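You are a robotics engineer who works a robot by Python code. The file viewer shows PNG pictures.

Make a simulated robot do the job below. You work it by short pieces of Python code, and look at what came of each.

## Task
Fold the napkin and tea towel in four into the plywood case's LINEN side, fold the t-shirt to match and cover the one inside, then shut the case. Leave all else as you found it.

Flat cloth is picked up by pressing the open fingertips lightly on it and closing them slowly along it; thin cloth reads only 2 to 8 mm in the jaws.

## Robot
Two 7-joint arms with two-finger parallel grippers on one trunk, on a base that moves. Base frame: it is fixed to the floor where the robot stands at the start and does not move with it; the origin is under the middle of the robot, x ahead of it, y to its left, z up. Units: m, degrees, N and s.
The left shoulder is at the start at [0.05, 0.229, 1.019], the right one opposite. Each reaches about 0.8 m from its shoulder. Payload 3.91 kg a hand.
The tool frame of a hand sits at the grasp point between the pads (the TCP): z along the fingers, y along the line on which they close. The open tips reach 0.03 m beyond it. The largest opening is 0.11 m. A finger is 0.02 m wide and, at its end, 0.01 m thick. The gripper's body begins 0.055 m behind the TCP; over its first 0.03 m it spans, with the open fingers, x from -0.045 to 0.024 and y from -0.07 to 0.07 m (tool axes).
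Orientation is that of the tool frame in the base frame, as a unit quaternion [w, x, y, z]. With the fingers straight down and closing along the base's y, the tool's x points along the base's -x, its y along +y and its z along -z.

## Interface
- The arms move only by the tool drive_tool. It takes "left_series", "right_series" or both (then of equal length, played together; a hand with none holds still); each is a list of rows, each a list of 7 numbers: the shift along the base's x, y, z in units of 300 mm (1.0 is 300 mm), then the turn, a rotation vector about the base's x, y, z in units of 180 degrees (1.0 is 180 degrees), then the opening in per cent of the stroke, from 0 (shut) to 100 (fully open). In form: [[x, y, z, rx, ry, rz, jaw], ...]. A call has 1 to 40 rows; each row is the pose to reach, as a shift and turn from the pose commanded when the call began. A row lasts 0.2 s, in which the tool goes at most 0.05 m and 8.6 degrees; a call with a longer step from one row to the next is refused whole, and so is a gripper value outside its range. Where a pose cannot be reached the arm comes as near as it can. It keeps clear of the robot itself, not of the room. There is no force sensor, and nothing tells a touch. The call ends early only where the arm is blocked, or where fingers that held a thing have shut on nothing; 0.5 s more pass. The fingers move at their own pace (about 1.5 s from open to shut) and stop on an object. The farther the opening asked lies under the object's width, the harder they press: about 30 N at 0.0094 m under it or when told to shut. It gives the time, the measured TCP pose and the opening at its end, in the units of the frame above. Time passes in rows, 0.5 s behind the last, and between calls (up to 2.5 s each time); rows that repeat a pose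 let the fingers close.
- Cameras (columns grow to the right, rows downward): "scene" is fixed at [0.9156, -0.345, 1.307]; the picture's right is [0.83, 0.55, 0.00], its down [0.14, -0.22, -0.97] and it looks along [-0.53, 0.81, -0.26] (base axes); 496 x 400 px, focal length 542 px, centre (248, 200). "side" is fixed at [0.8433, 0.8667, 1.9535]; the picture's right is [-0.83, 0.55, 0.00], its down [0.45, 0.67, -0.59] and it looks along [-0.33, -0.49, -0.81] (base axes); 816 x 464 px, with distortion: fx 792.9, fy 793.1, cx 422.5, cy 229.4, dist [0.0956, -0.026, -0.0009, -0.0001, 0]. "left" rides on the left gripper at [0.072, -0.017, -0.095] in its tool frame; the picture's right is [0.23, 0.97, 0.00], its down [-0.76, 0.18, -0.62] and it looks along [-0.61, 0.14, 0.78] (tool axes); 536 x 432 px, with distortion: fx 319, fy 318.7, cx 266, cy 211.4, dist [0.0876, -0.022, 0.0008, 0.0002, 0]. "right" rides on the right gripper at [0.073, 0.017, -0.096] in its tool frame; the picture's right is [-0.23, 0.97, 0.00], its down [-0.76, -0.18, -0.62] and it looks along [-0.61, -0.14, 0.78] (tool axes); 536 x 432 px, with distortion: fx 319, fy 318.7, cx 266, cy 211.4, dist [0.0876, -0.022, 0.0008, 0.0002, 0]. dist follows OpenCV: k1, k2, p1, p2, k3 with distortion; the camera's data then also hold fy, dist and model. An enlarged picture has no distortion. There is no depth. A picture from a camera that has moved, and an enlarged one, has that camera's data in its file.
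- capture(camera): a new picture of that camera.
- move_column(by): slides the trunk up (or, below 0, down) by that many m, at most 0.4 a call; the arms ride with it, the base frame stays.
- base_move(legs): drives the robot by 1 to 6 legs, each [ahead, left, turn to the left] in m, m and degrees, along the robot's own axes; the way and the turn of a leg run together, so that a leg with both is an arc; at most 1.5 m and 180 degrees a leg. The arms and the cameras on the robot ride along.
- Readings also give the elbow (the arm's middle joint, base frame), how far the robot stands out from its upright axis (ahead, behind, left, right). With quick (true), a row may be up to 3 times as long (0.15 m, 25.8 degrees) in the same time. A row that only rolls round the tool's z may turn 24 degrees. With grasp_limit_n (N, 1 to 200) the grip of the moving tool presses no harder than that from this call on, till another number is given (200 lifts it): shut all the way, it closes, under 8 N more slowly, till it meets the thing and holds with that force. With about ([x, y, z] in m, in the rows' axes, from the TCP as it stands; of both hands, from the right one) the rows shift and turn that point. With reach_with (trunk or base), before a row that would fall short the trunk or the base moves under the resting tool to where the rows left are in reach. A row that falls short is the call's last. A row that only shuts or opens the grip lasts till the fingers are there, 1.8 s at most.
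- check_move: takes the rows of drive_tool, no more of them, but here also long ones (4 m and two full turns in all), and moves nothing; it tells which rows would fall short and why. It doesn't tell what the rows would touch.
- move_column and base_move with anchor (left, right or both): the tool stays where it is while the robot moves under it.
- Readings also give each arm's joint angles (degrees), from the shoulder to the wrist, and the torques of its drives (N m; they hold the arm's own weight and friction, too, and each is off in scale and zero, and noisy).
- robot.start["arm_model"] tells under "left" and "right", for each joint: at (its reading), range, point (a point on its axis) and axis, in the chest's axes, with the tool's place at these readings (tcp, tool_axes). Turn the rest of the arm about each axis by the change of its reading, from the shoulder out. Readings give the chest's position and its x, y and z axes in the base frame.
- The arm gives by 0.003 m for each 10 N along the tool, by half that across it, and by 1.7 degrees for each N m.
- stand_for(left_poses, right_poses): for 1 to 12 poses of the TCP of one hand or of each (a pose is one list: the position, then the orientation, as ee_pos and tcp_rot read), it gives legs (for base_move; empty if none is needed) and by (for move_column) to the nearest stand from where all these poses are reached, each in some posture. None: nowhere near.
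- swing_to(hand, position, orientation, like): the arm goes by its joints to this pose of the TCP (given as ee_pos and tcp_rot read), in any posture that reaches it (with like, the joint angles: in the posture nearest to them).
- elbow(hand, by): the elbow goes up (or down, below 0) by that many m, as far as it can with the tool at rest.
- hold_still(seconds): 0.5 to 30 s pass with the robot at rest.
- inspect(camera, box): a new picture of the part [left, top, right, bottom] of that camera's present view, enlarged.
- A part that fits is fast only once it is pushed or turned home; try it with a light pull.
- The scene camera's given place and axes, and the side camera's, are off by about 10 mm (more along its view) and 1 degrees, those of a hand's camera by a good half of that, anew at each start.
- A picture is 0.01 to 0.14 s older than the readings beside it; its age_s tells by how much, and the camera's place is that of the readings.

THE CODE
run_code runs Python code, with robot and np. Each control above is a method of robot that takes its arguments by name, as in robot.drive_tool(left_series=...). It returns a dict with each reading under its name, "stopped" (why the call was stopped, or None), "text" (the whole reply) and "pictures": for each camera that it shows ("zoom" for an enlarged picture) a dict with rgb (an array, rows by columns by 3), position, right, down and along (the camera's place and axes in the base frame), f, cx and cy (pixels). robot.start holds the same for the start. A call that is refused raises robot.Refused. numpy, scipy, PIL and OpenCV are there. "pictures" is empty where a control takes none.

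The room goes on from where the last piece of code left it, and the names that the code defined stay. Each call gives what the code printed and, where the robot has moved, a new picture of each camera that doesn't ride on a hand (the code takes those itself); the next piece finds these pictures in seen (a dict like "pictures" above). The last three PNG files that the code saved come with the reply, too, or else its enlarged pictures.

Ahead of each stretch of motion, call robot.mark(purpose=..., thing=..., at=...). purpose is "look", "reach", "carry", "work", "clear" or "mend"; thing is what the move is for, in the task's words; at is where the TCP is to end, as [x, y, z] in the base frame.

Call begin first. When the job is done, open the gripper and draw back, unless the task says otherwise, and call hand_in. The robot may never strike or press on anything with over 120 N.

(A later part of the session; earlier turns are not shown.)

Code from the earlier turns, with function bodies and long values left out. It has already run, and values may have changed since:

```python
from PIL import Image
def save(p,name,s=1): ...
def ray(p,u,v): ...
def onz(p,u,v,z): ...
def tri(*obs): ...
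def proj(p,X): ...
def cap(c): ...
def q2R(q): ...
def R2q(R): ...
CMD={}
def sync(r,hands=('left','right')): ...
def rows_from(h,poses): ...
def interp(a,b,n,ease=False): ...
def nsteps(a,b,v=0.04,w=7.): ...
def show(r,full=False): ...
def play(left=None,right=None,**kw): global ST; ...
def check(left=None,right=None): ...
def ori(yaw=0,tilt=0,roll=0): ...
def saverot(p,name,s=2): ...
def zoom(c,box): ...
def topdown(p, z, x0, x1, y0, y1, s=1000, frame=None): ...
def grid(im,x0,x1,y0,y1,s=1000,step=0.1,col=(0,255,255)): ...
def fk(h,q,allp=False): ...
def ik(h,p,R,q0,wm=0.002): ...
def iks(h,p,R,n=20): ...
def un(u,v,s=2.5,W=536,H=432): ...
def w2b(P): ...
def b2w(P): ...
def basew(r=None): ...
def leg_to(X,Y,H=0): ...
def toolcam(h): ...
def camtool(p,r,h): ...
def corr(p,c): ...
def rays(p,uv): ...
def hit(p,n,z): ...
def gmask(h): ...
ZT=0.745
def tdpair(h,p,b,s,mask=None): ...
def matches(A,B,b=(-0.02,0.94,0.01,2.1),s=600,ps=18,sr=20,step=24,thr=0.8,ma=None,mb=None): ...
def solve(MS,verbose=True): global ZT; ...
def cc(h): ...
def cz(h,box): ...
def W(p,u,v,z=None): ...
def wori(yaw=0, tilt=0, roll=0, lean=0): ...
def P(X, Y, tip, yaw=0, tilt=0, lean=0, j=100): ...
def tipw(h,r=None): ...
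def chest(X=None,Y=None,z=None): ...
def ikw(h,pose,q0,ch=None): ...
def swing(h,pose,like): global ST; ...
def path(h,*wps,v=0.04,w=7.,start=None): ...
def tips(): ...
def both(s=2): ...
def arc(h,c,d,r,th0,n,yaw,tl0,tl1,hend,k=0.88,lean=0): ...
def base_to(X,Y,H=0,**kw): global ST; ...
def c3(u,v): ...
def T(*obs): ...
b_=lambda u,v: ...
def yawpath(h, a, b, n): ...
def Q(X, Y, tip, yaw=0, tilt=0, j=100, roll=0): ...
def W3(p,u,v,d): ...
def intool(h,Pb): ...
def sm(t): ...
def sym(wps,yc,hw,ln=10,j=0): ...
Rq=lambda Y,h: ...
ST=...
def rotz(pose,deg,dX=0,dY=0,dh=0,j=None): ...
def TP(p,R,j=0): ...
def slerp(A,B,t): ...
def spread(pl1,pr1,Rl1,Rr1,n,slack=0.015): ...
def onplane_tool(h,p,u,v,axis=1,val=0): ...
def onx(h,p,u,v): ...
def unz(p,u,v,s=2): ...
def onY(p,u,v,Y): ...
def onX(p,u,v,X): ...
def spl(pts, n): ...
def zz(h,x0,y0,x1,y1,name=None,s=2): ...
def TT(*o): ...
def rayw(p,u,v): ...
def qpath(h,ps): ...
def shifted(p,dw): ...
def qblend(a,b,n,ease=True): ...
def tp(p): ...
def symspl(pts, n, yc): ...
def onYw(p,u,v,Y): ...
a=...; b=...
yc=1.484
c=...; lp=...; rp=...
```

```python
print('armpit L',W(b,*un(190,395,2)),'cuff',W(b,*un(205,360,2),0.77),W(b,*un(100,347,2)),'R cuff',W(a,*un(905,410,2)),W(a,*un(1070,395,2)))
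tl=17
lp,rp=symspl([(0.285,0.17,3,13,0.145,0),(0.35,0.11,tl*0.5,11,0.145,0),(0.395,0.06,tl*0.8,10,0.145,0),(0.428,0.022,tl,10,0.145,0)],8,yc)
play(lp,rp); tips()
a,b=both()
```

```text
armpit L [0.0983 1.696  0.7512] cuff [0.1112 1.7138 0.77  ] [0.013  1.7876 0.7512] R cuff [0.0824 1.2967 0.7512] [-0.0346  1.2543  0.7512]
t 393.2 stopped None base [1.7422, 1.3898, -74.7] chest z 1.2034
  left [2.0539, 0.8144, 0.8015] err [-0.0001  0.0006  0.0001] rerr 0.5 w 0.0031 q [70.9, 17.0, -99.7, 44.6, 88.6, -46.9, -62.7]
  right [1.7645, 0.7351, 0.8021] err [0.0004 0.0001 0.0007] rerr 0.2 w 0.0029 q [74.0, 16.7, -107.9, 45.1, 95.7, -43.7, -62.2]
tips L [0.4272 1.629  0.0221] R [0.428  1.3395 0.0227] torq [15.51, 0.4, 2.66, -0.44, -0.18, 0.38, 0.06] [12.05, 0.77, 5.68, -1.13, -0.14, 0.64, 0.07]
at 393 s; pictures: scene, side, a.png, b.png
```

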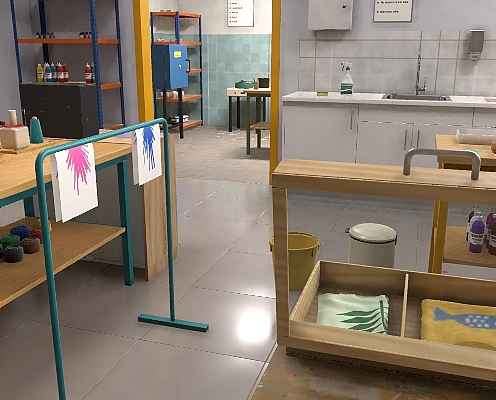

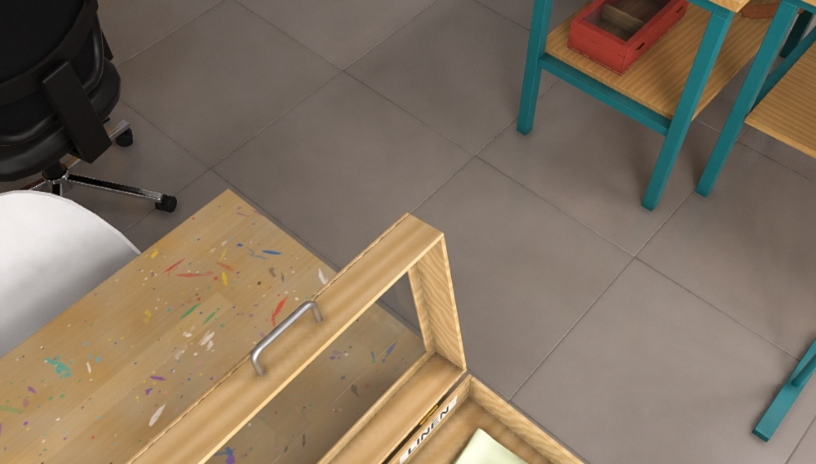

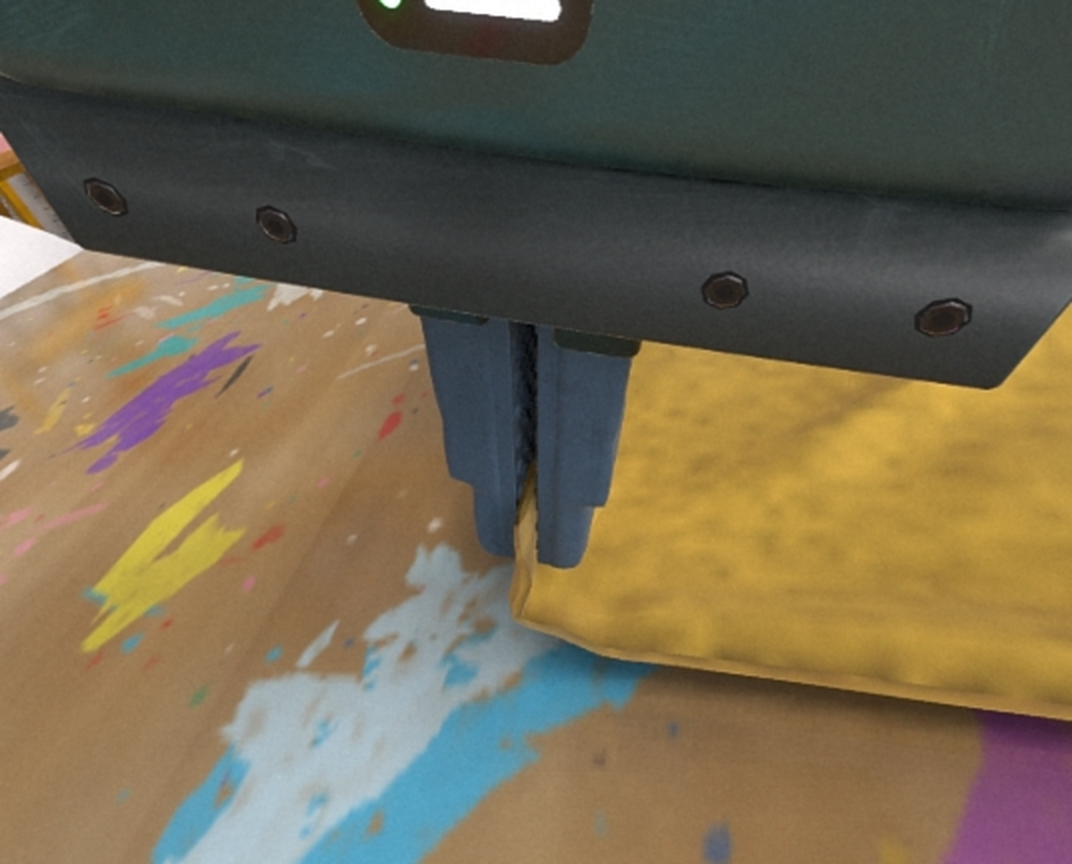

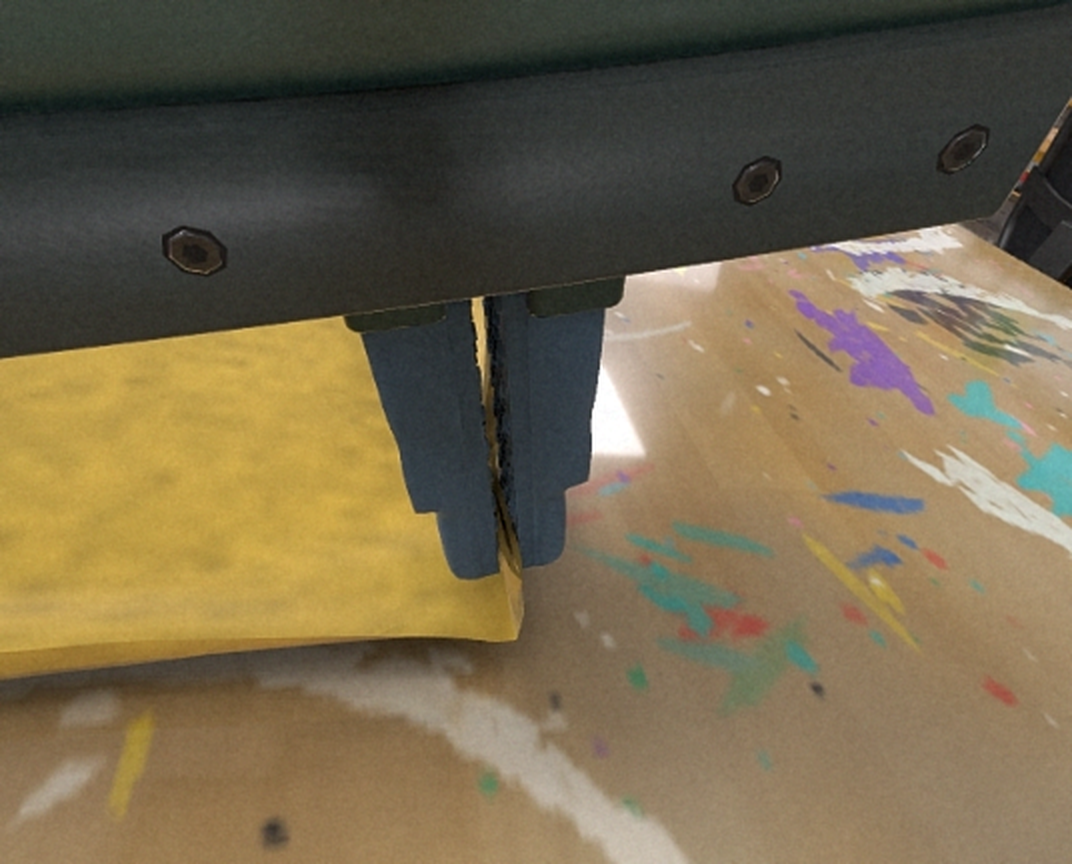

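```python
y=yc-0.145
rp=path('right',P(0.430,y,0.013,90,17,10,0)+[1],P(0.430,y,0.013,90,17,10,18)+[1],P(0.468,y,0.012,90,27,8,18)+[3],P(0.465,y,0.06,90,27,8,25)+[2])
rp+=spl([(0.465,y,0.06,90,27,8,25),(0.36,y+0.02,0.19,65,15,4,60),(0.13,1.42,0.33,0,-14,0,100)],16)
c=check(None,rp)['text'];print(c[:300],qpath('right',rp))
if 'every row' in c:
    robot.mark(purpose='reach',thing='t-shirt',at=list(w2b([0.12,1.72,ZT+0.03])))
    play(None,rp); tips()
    b=cc('right');saverot(b,'b.png',2)
    td=topdown(b,ZT+0.005,-0.1,0.52,1.12,1.86,1400,frame=w2b); Image.fromarray(td).save('a.png')
```

```text
every row is in reach
every row is in reach [110.  27. -97. 106. 122. -91.  77.]
t 399.0 stopped None base [1.7422, 1.3898, -74.7] chest z 1.2024
  left [2.054, 0.8142, 0.802] err [0.     0.0004 0.0006] rerr 0.3 w 0.0031 q [72.1, 17.1, -102.4, 45.2, 90.7, -46.0, -62.2]
  right [1.7728, 1.0297, 1.111] err [-0.0005 -0.0002  0.0007] rerr 0.4 w 0.11 q [121.4, 25.1, -109.2, 106.3, 129.6, -82.8, 71.7]
tips L [0.4275 1.6291 0.0226] R [0.1301 1.4194 0.3307] torq [14.79, -0.36, 2.86, -0.68, -0.11, 0.31, 0.02] [8.07, 0.38, 8.02, -3.24, 0.33, 0.01, 0.02]
at 399 s; pictures: scene, side, b.png, a.png
```

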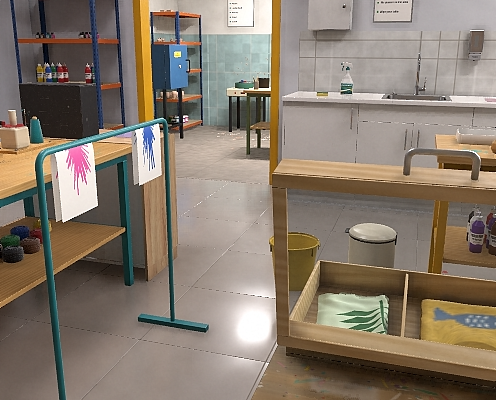

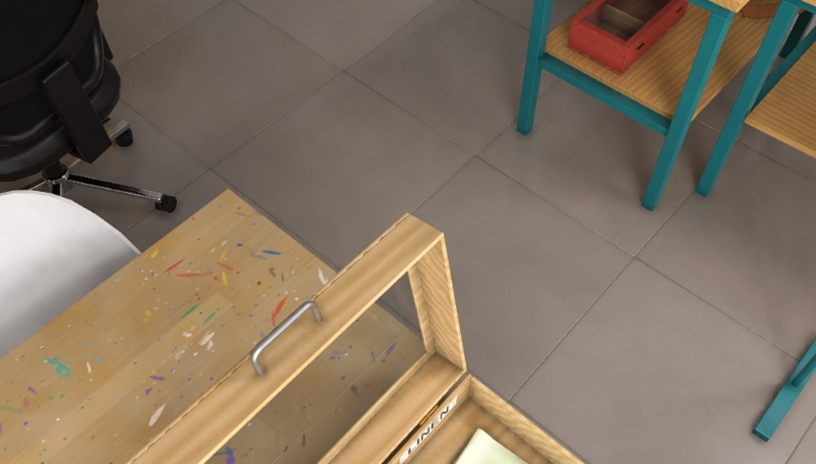

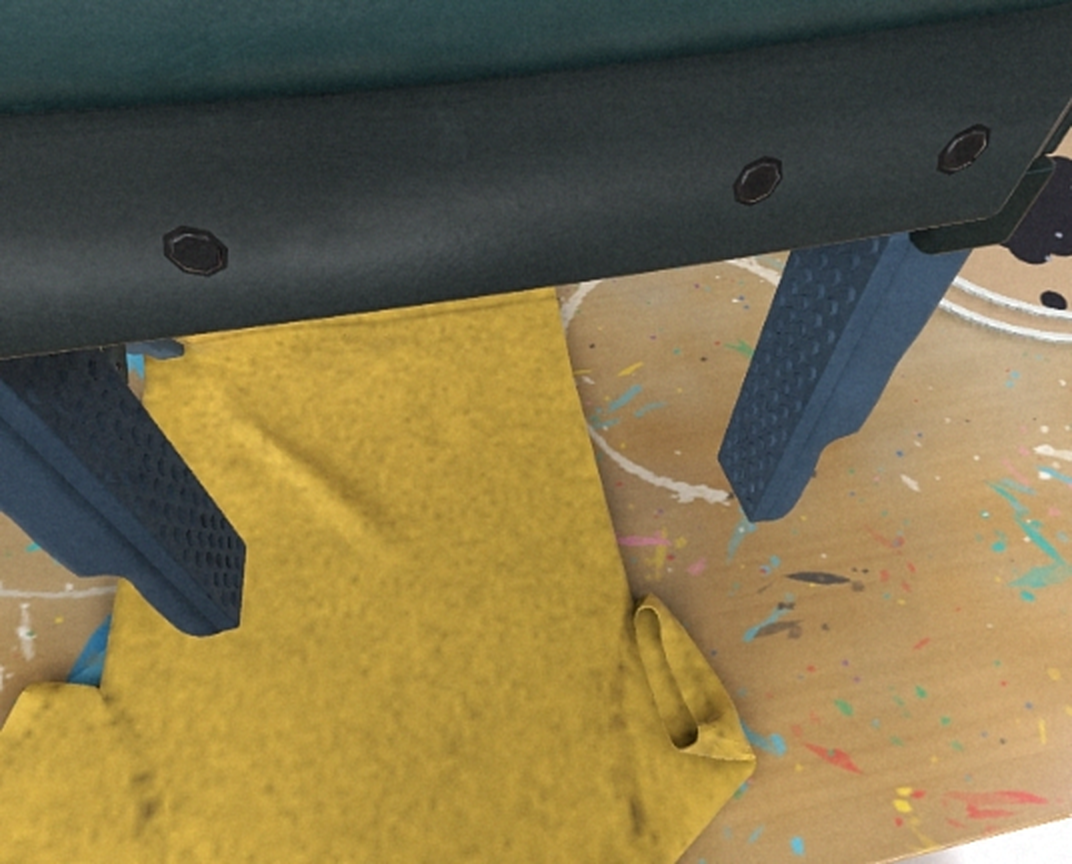

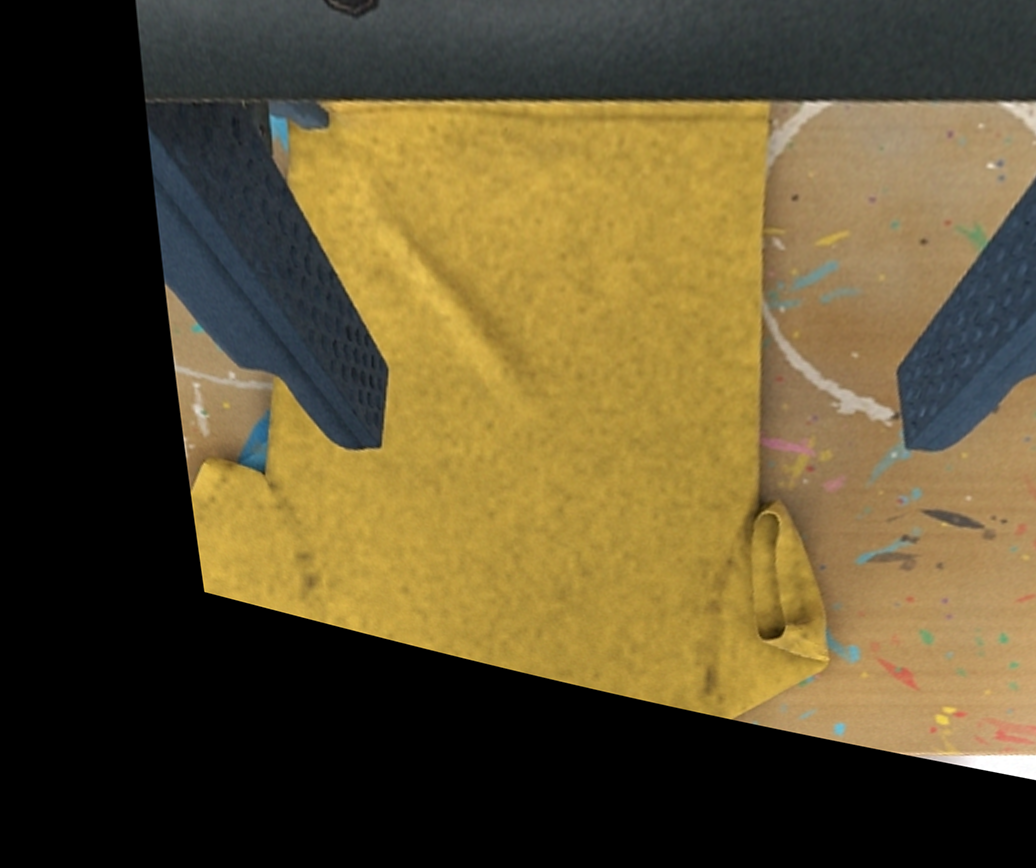

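```python
OV=b
print('left elbow',b2w(np.array(ST['left_elbow']))-[0,0,ZT],'left wrist',b2w(CMD['left'][0]-CMD['left'][1].apply([0,0,0.23]))-[0,0,ZT])
for tl in (25,35,45):
    rp=path('right',Q(0.11,1.62,0.16,45,tl-10,55),Q(0.125,1.735,0.005,57,tl,55))
    print(tl,check(None,rp)['text'][:400],qpath('right',rp),'wrist',b2w(rp[-1][0]-rp[-1][1].apply([0,0,0.23]))-[0,0,ZT])
```

```text
left elbow [0.1187 1.7864 0.3538] left wrist [0.3531 1.6741 0.2669]
every row is in reach
25 every row is in reach [ 42. -16. -87.  68.  29. -65.  30.] wrist [0.0652 1.6428 0.2406]
every row is in reach
35 every row is in reach [ 36. -11. -85.  75.  17. -58.  32.] wrist [0.0438 1.6099 0.218 ]
every row is in reach
45 every row is in reach [ 30.  -6. -83.  78.   6. -48.  34.] wrist [0.0249 1.5808 0.1888]
at 399 s; pictures: scene, side
```

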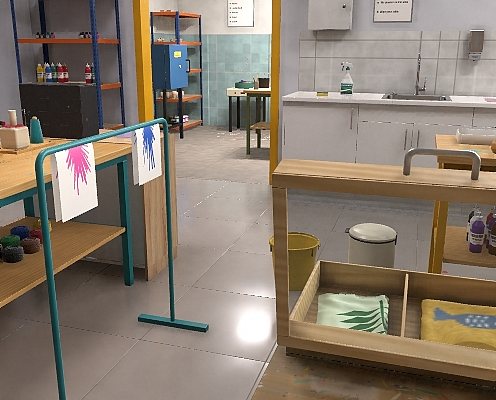

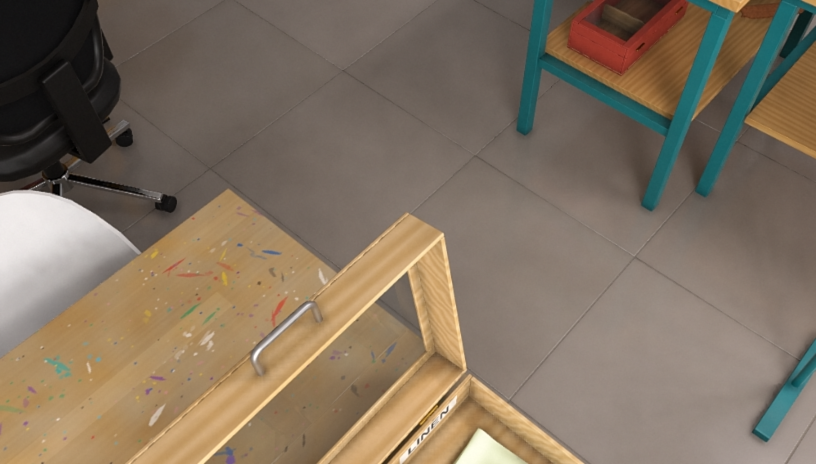

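```python
rp=path('right',Q(0.10,1.62,0.14,55,18,65)+[9])
c=check(None,rp)['text'];print(c[:300],qpath('right',rp))
if 'every row' in c:
    play(None,rp); tips()
    b=cc('right');saverot(b,'b.png',2)
    td=topdown(b,ZT+0.005,-0.1,0.4,1.45,1.9,1800,frame=w2b); Image.fromarray(td).save('a.png')
```

```text
every row is in reach
every row is in reach [ 75.   1. -97. 107.  59. -77.  54.]
t 401.2 stopped None base [1.7422, 1.3898, -74.7] chest z 1.2014
  left [2.0538, 0.8143, 0.8021] err [-0.0002  0.0005  0.0007] rerr 0.3 w 0.0031 q [72.2, 17.2, -102.4, 45.4, 90.6, -46.1, -62.0]
  right [1.9476, 1.1211, 0.9203] err [-0.0002 -0.0003  0.0006] rerr 0.3 w 0.0721 q [104.1, -9.0, -119.3, 106.6, 75.9, -47.6, 67.8]
tips L [0.4274 1.6289 0.0227] R [0.1002 1.6196 0.1406] torq [14.82, -0.47, 3.06, -0.86, -0.09, 0.32, -0.01] [7.13, 2.42, 7.72, -1.21, -0.32, 0.24, 0.1]
at 401 s; pictures: scene, side, b.png, a.png
```

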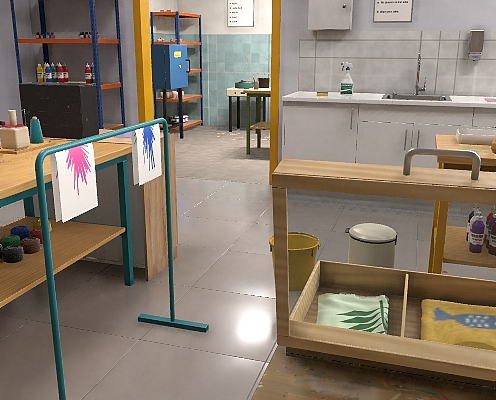

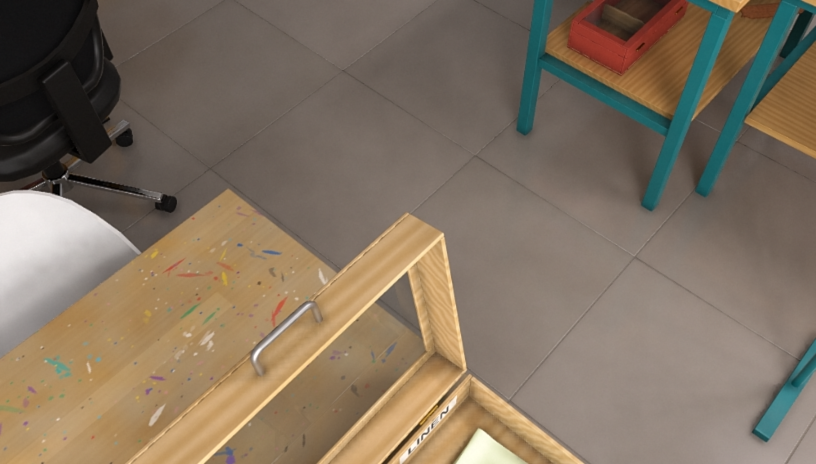

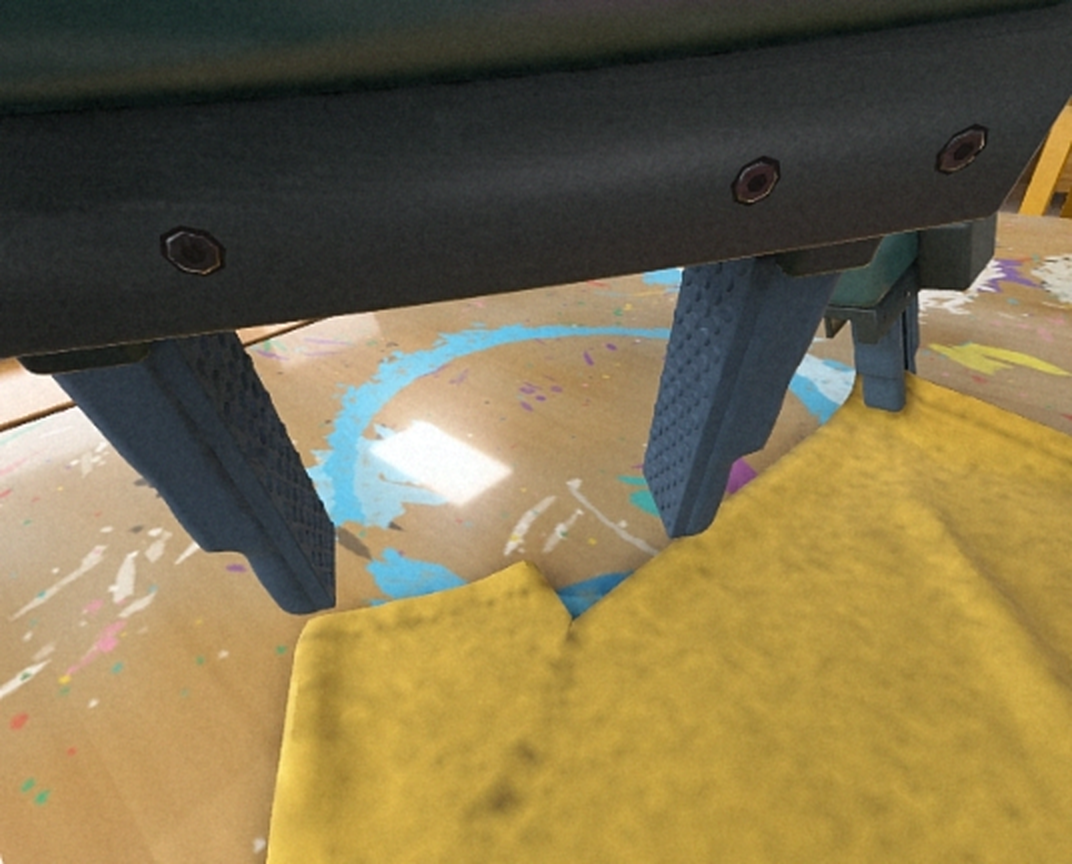

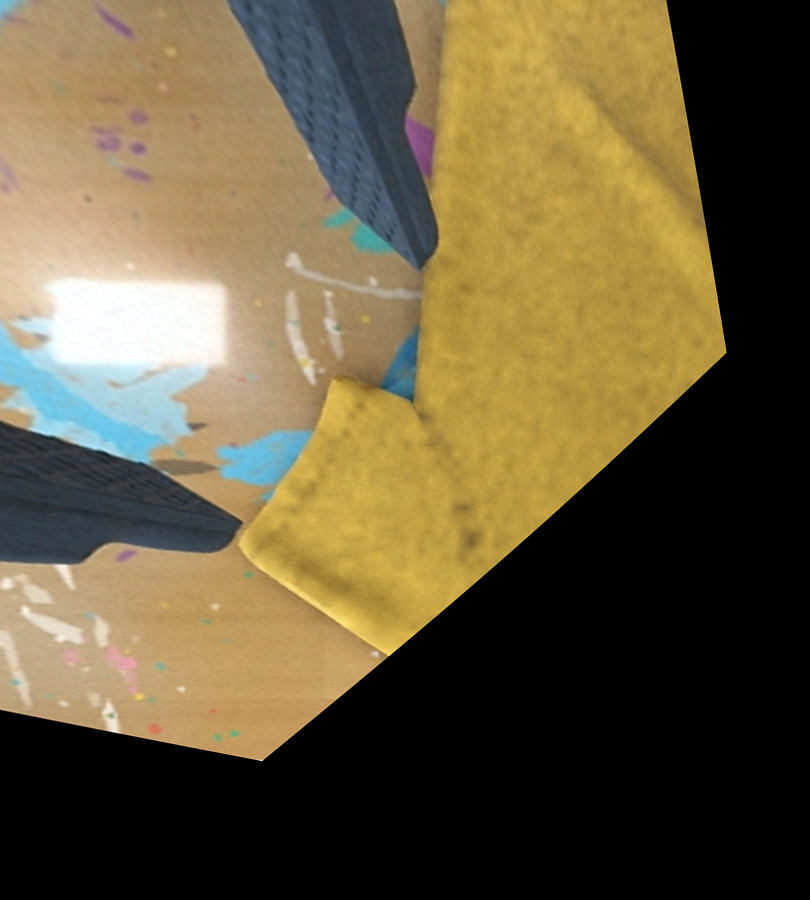

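```python
gx,gy=0.135,1.728
rp=path('right',Q(gx-0.005,gy-0.008,0.04,59,33,63)+[4],Q(gx,gy,0.0045,59,33,63)+[3])
c=check(None,rp)['text'];print(c[:300],qpath('right',rp))
if 'every row' in c:
    play(None,rp); tips()
    b=cc('right');saverot(b,'b.png',2)
```

```text
every row is in reach
every row is in reach [ 39. -10. -85.  74.  23. -58.  28.]
t 403.0 stopped None base [1.7422, 1.3898, -74.7] chest z 1.2021
  left [2.0535, 0.8145, 0.8021] err [-0.0005  0.0007  0.0007] rerr 0.3 w 0.0031 q [72.1, 17.1, -102.4, 45.2, 90.7, -46.0, -62.1]
  right [2.0541, 1.1174, 0.7846] err [-0.0001  0.0002  0.0038] rerr 0.5 w 0.0689 q [64.8, -14.5, -115.6, 74.2, 39.9, -43.7, 57.2]
tips L [0.4271 1.6287 0.0227] R [0.1347 1.7281 0.0084] torq [15.53, 0.33, 2.82, -0.45, -0.14, 0.23, 0.05] [6.1, -2.67, 4.85, 0.83, -0.04, -0.22, -0.08]
at 403 s; pictures: scene, side, b.png
```

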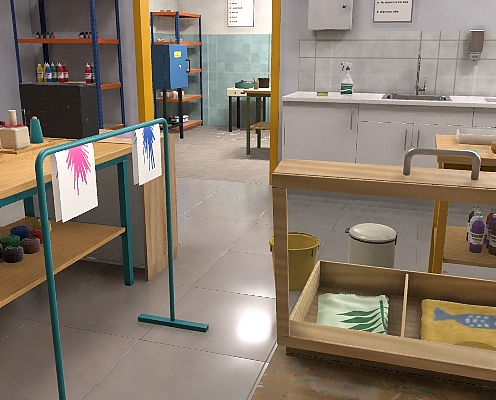

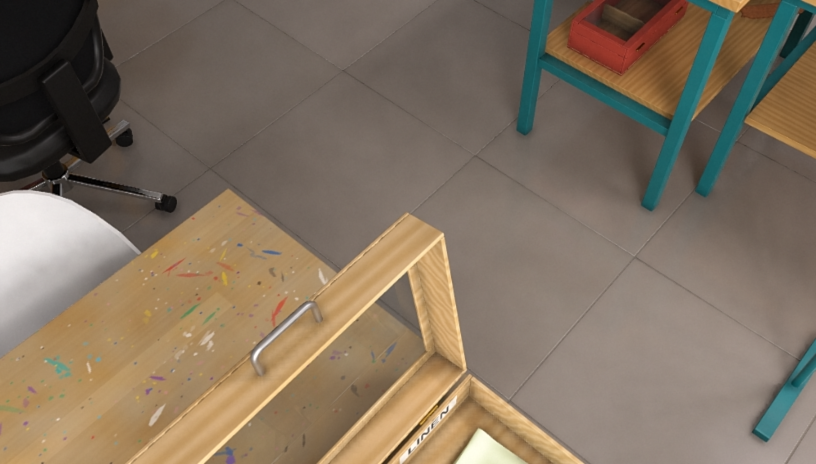

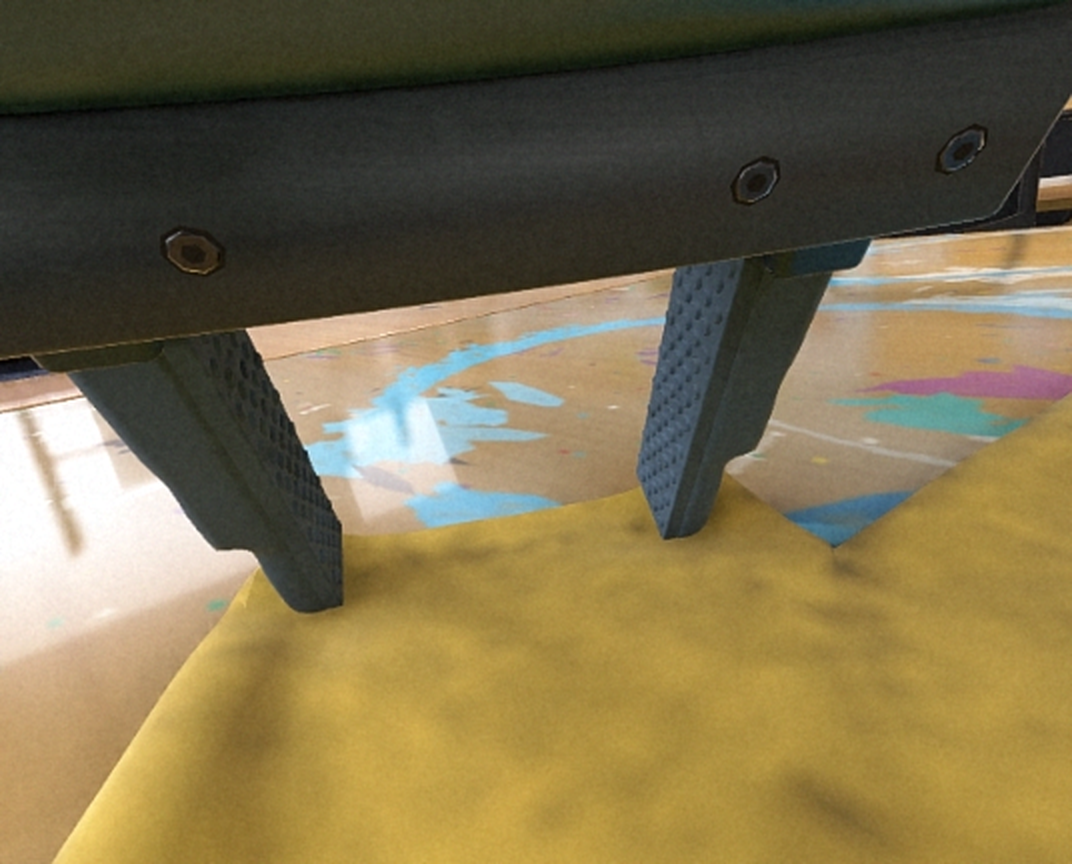

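```python
rp=path('right',Q(gx,gy,0.005,59,33,0)+[8],Q(gx,gy,0.005,59,33,0)+[1])
play(None,rp); tips()
b=cc('right');saverot(b,'b.png',2)
```

```text
t 411.5 stopped None base [1.7422, 1.3898, -74.7] chest z 1.2019
  left [2.0539, 0.8145, 0.8023] err [-0.0001  0.0007  0.0009] rerr 0.3 w 0.0031 q [72.1, 17.1, -102.4, 45.2, 90.7, -46.0, -62.1]
  right [2.0552, 1.1174, 0.7845] err [0.001  0.0002 0.0032] rerr 0.6 w 0.006 q [64.6, -14.6, -115.5, 74.1, 39.5, -43.8, 57.2]
tips L [0.4272 1.629  0.0229] R [0.1351 1.7292 0.0083] torq [15.39, -0.32, 3.02, -0.71, -0.09, 0.38, 0.0] [6.03, -2.89, 5.04, 0.52, 0.08, -0.17, 0.05]
at 412 s; pictures: scene, side, b.png
```

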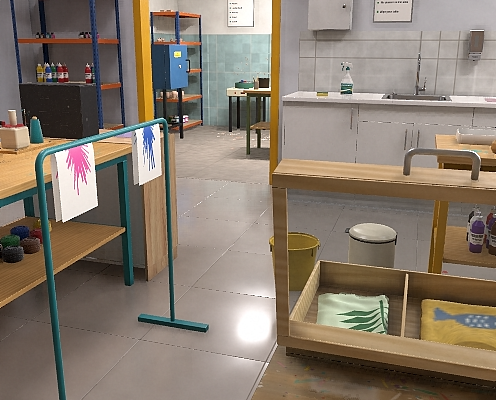

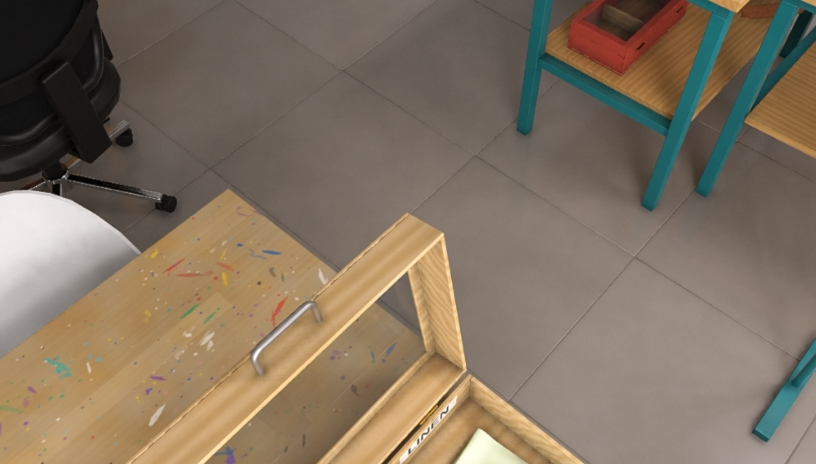

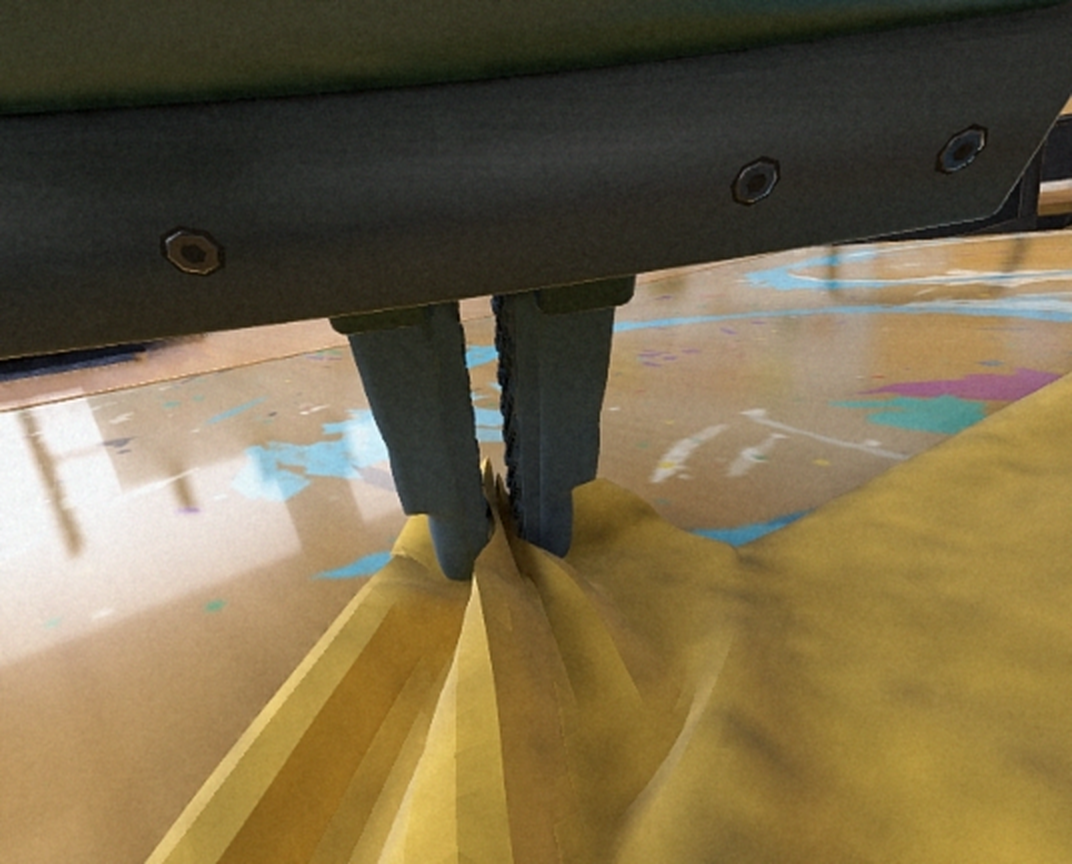

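```python
N=23
lp=[];rp=[]
for i in range(1,N+1):
    s=i/N; th=np.pi*s
    lp.append(P(0.428-0.012*np.sin(th)-0.004*s,1.5845+0.0445*np.cos(th),0.022+0.035*np.sin(th),-90+174*s,17+3*s,-10+16*s,0))
    rp.append(Q(0.135-0.013*s,1.603+0.125*np.cos(th),0.008+0.014*s+0.088*np.sin(th)**0.9 if s<1 else 0.022,59+54*s,33+6*s,0))
print(check(lp,rp)['text'][:500],qpath('left',lp),qpath('right',rp))
```

```text
every row is in reach
every row is in reach [ 60.  -5. -68.  32.  36. -65. 126.] [ 39.  32. -71.  95.  83. -63. -65.]
at 412 s; pictures: scene, side
```

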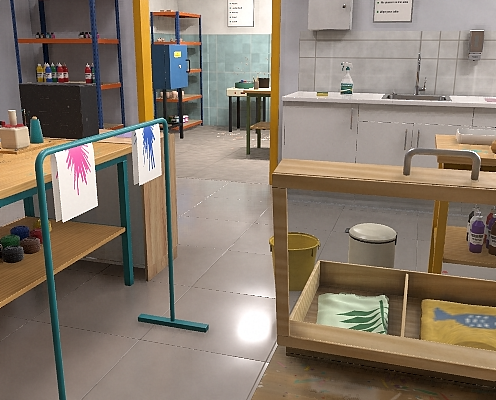

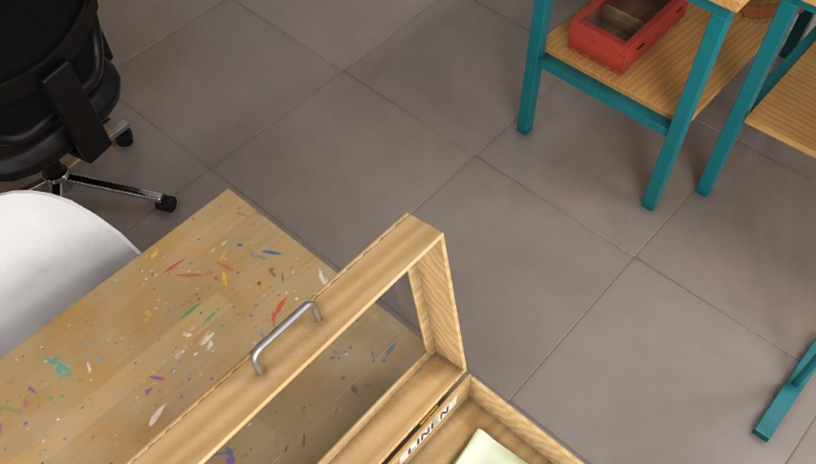

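```python
robot.mark(purpose='work',thing='t-shirt',at=list(rp[-1][0]))
LPF,RPF=lp,rp
play(lp[:19],rp[:19]); tips()
a,b=both()
```

```text
t 415.8 stopped None base [1.7422, 1.3898, -74.7] chest z 1.2014
  left [1.9643, 0.8008, 0.8203] err [-0.0005 -0.      0.0007] rerr 0.2 w 0.0029 q [73.5, 3.2, -103.0, 44.5, 69.4, -57.8, 106.2]
  right [1.8273, 1.0537, 0.8433] err [0.     0.0002 0.0001] rerr 0.2 w 0.0058 q [82.9, 29.8, -122.0, 106.0, 102.0, -25.2, -43.9]
tips L [0.4184 1.5458 0.0409] R [0.1241 1.4963 0.0685] torq [14.82, -0.68, 2.75, -0.75, -0.41, 0.25, 0.02] [8.4, -0.48, 7.87, 1.22, 0.08, 0.59, 0.08]
at 416 s; pictures: scene, side, a.png, b.png
```

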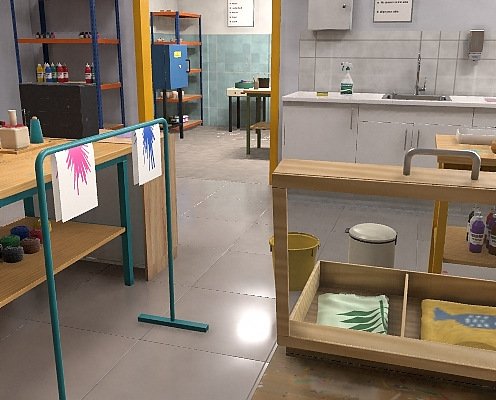

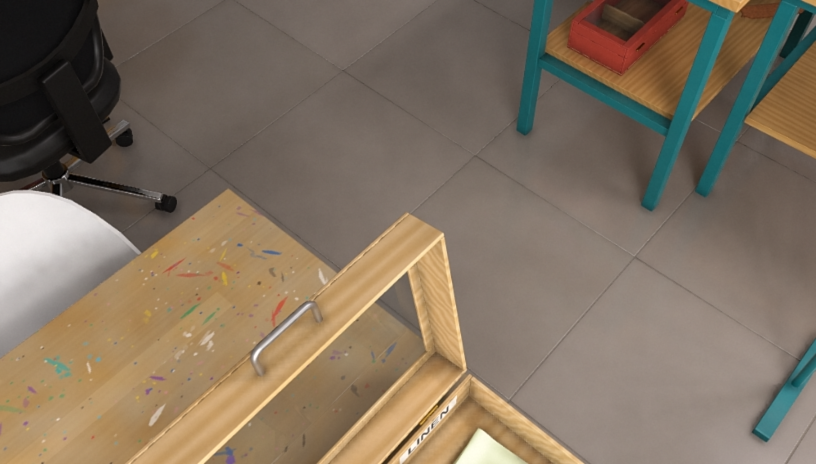

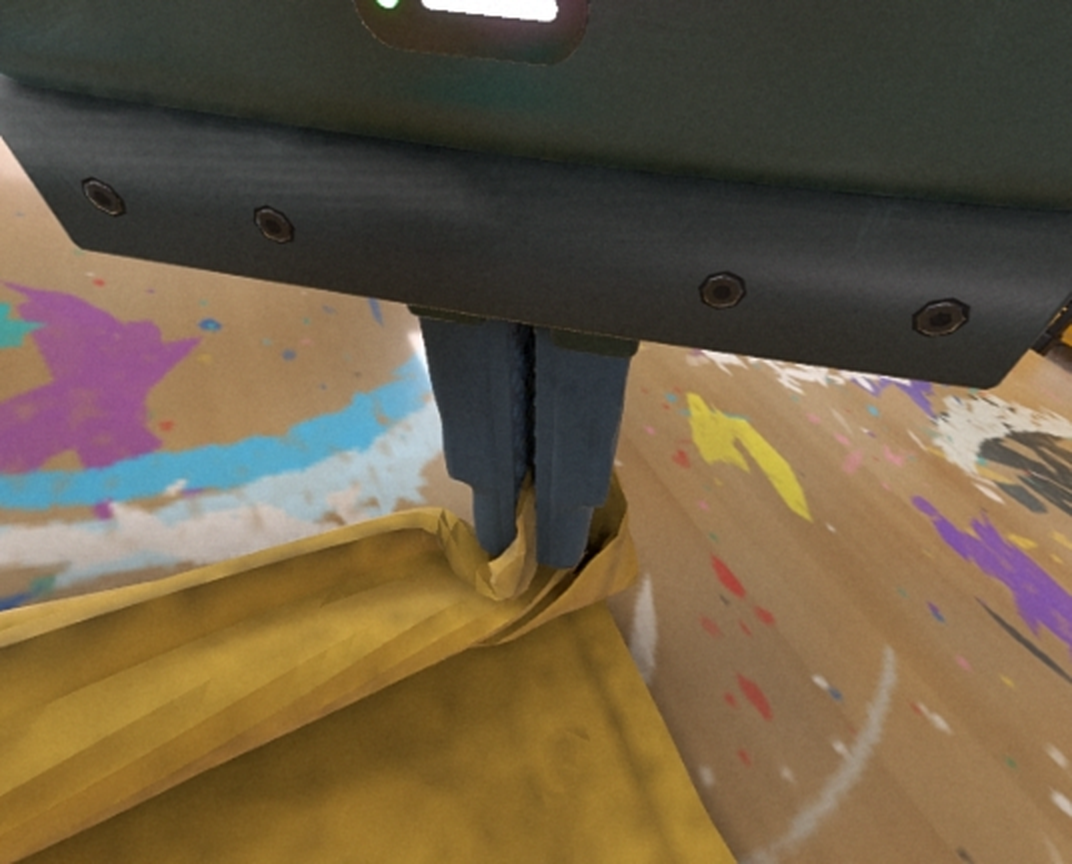

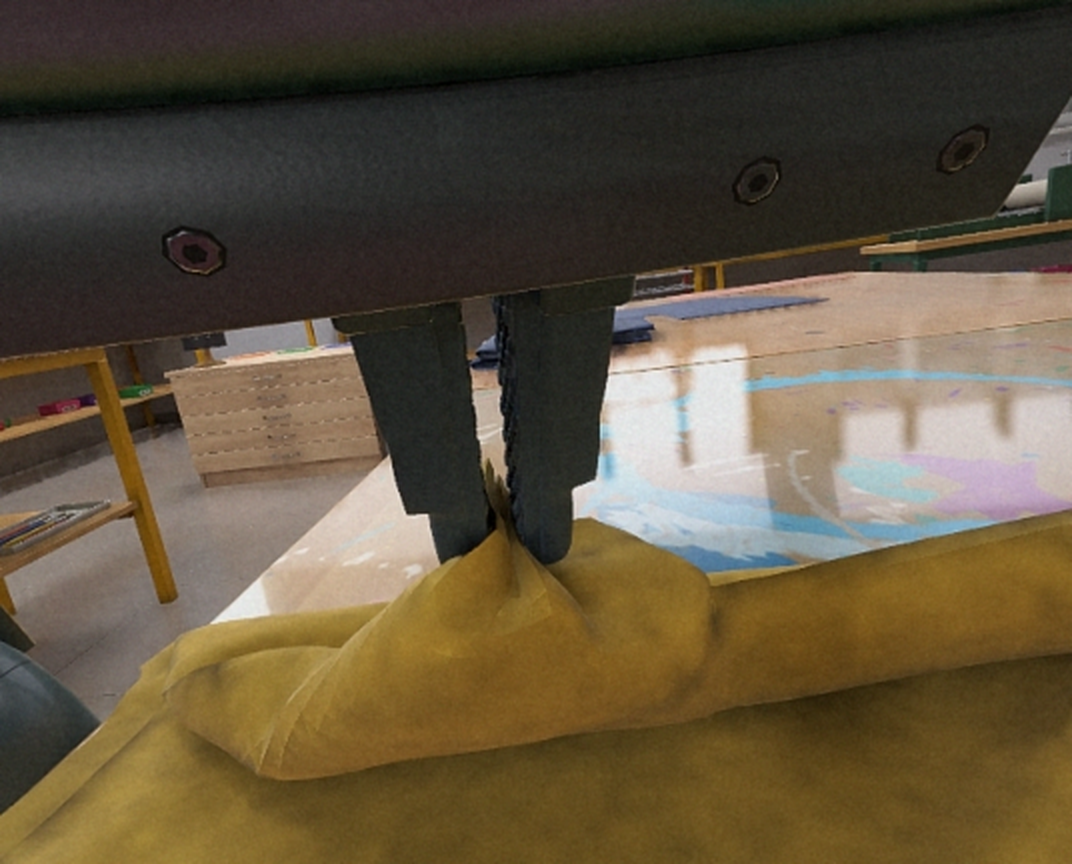

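```python
for nm,uv in dict(sh_fold=(300,613),sh_corner=(180,635),collar=(145,665),fold2=(745,572),bulge1=(275,778),bulge2=(700,715),bulge3=(1060,655),seam=(1060,512)).items():
    print(nm,[np.round(W(b,*un(*uv,2),ZT+h),3)[:2] for h in (0.008,0.02,0.04)])
for nm,uv in dict(bulgeA=(480,645),bulgeB=(5,855),hembulge=(635,585),hemflat=(610,603),hemflat2=(737,860),seamA=(430,508),seamB=(5,612)).items():
    print(nm,[np.round(W(a,*un(*uv,2),ZT+h),3)[:2] for h in (0.008,0.02,0.04)])
Z4=zz('left',400,440,700,700,'a.png'); Z5=zz('right',100,540,460,830,'b.png')
```

```text
sh_fold [array([0.024, 1.586]), array([0.037, 1.562]), array([0.06 , 1.522])]
sh_corner [array([-0.02 ,  1.578]), array([-0.002,  1.555]), array([0.028, 1.517])]
collar [array([-0.02 ,  1.559]), array([-0.002,  1.538]), array([0.028, 1.503])]
fold2 [array([0.196, 1.585]), array([0.191, 1.561]), array([0.183, 1.522])]
bulge1 [array([0.057, 1.498]), array([0.067, 1.483]), array([0.084, 1.459])]
bulge2 [array([0.166, 1.509]), array([0.165, 1.493]), array([0.162, 1.467])]
bulge3 [array([0.26 , 1.525]), array([0.249, 1.508]), array([0.229, 1.479])]
seam [array([0.318, 1.614]), array([0.3  , 1.587]), array([0.271, 1.543])]
bulgeA [array([0.408, 1.535]), array([0.403, 1.53 ]), array([0.394, 1.52 ])]
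bulgeB [array([0.317, 1.521]), array([0.319, 1.517]), array([0.323, 1.509])]
hembulge [array([0.462, 1.542]), array([0.452, 1.536]), array([0.436, 1.525])]
hemflat [array([0.45 , 1.538]), array([0.441, 1.532]), array([0.427, 1.522])]
hemflat2 [array([0.446, 1.473]), array([0.438, 1.472]), array([0.424, 1.471])]
seamA [array([0.408, 1.583]), array([0.403, 1.573]), array([0.395, 1.557])]
seamB [array([0.312, 1.57 ]), array([0.315, 1.562]), array([0.319, 1.547])]
at 419 s; pictures: a.png, b.png
```

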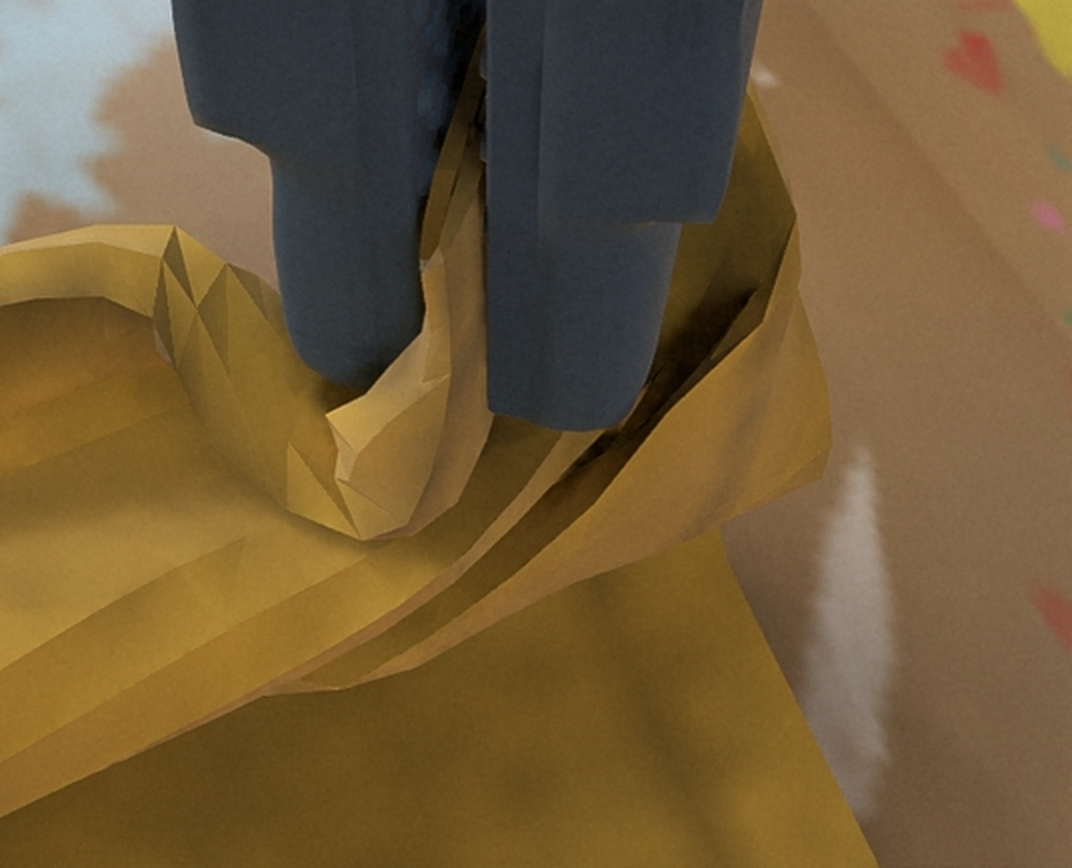

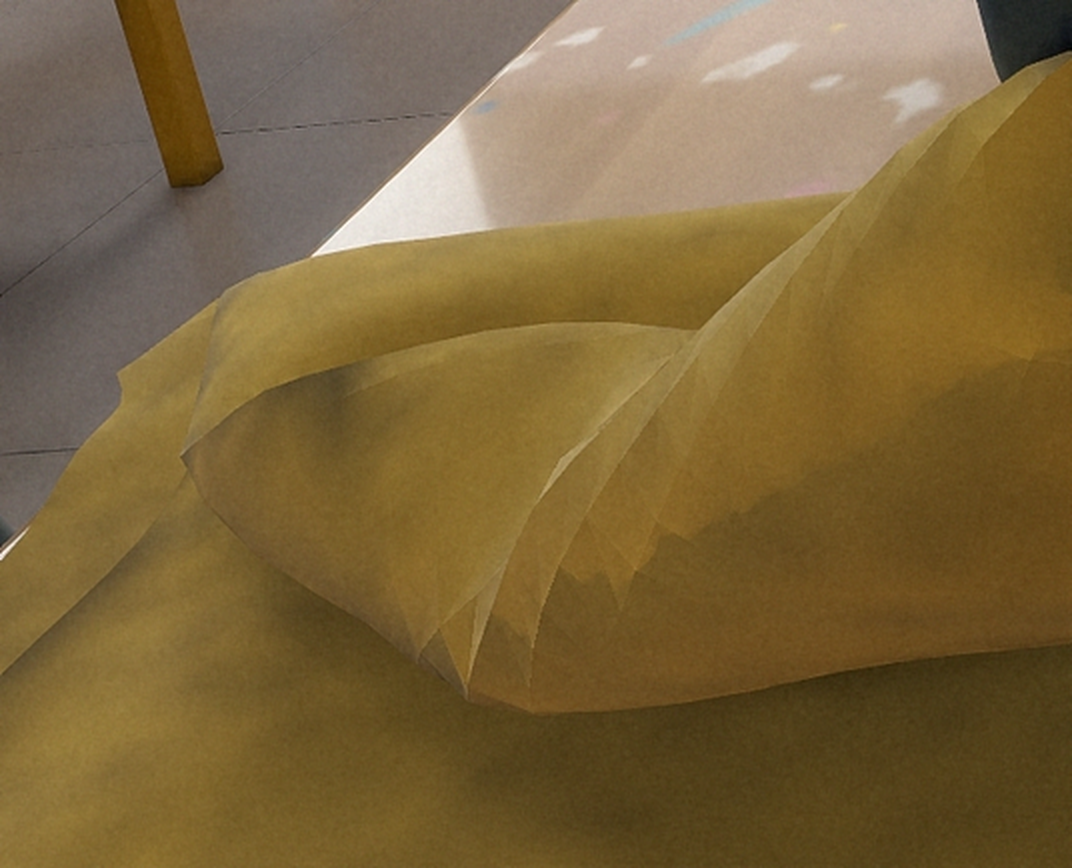

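```python
lp=spl([(0.4184,1.5458,0.041,53.7,19.5,3.2,0),(0.422,1.575,0.056,25,18,0,0),(0.425,1.605,0.040,0,17,0,0)],9)
def qspl(pts,n):
    pts=np.array(pts,float); d=np.r_[0,np.cumsum(np.linalg.norm(np.diff(pts[:,:3],axis=0),axis=1)+2e-3*np.abs(np.diff(pts[:,3:5],axis=0)).max(1))]
    from scipy.interpolate import PchipInterpolator
    f=PchipInterpolator(d,pts); return [Q(*f(s)[:5],j=float(np.clip(f(s)[5],0,100))) for s in np.linspace(0,d[-1],n+1)[1:]]
rp=qspl([(0.124,1.496,0.068,103.6,38,0),(0.127,1.56,0.112,94,38,0),(0.13,1.625,0.10,84,38,0)],9)
c=check(lp,rp)['text'];print(c[:300])
if 'every row' in c:
    robot.mark(purpose='mend',thing='t-shirt',at=list(rp[-1][0]))
    play(lp,rp); tips()
    a,b=both()
```

```text
every row is in reach
every row is in reach
t 422.1 stopped None base [1.7422, 1.3898, -74.7] chest z 1.2011
  left [2.0248, 0.8093, 0.8204] err [-0.0002  0.0002  0.0006] rerr 0.2 w 0.0029 q [74.7, 11.7, -103.3, 47.2, 77.5, -54.8, 43.4]
  right [1.9506, 1.0875, 0.8752] err [-0.0004 -0.0002  0.0004] rerr 0.2 w 0.0058 q [81.9, 10.5, -115.1, 103.9, 57.5, -30.8, 26.4]
tips L [0.4247 1.6048 0.0405] R [0.1301 1.6245 0.1003] torq [15.31, -1.04, 2.93, -0.62, -0.31, 0.08, 0.05] [8.32, -0.23, 9.02, 1.46, -0.21, 0.9, 0.03]
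at 422 s; pictures: scene, side, a.png, b.png
```

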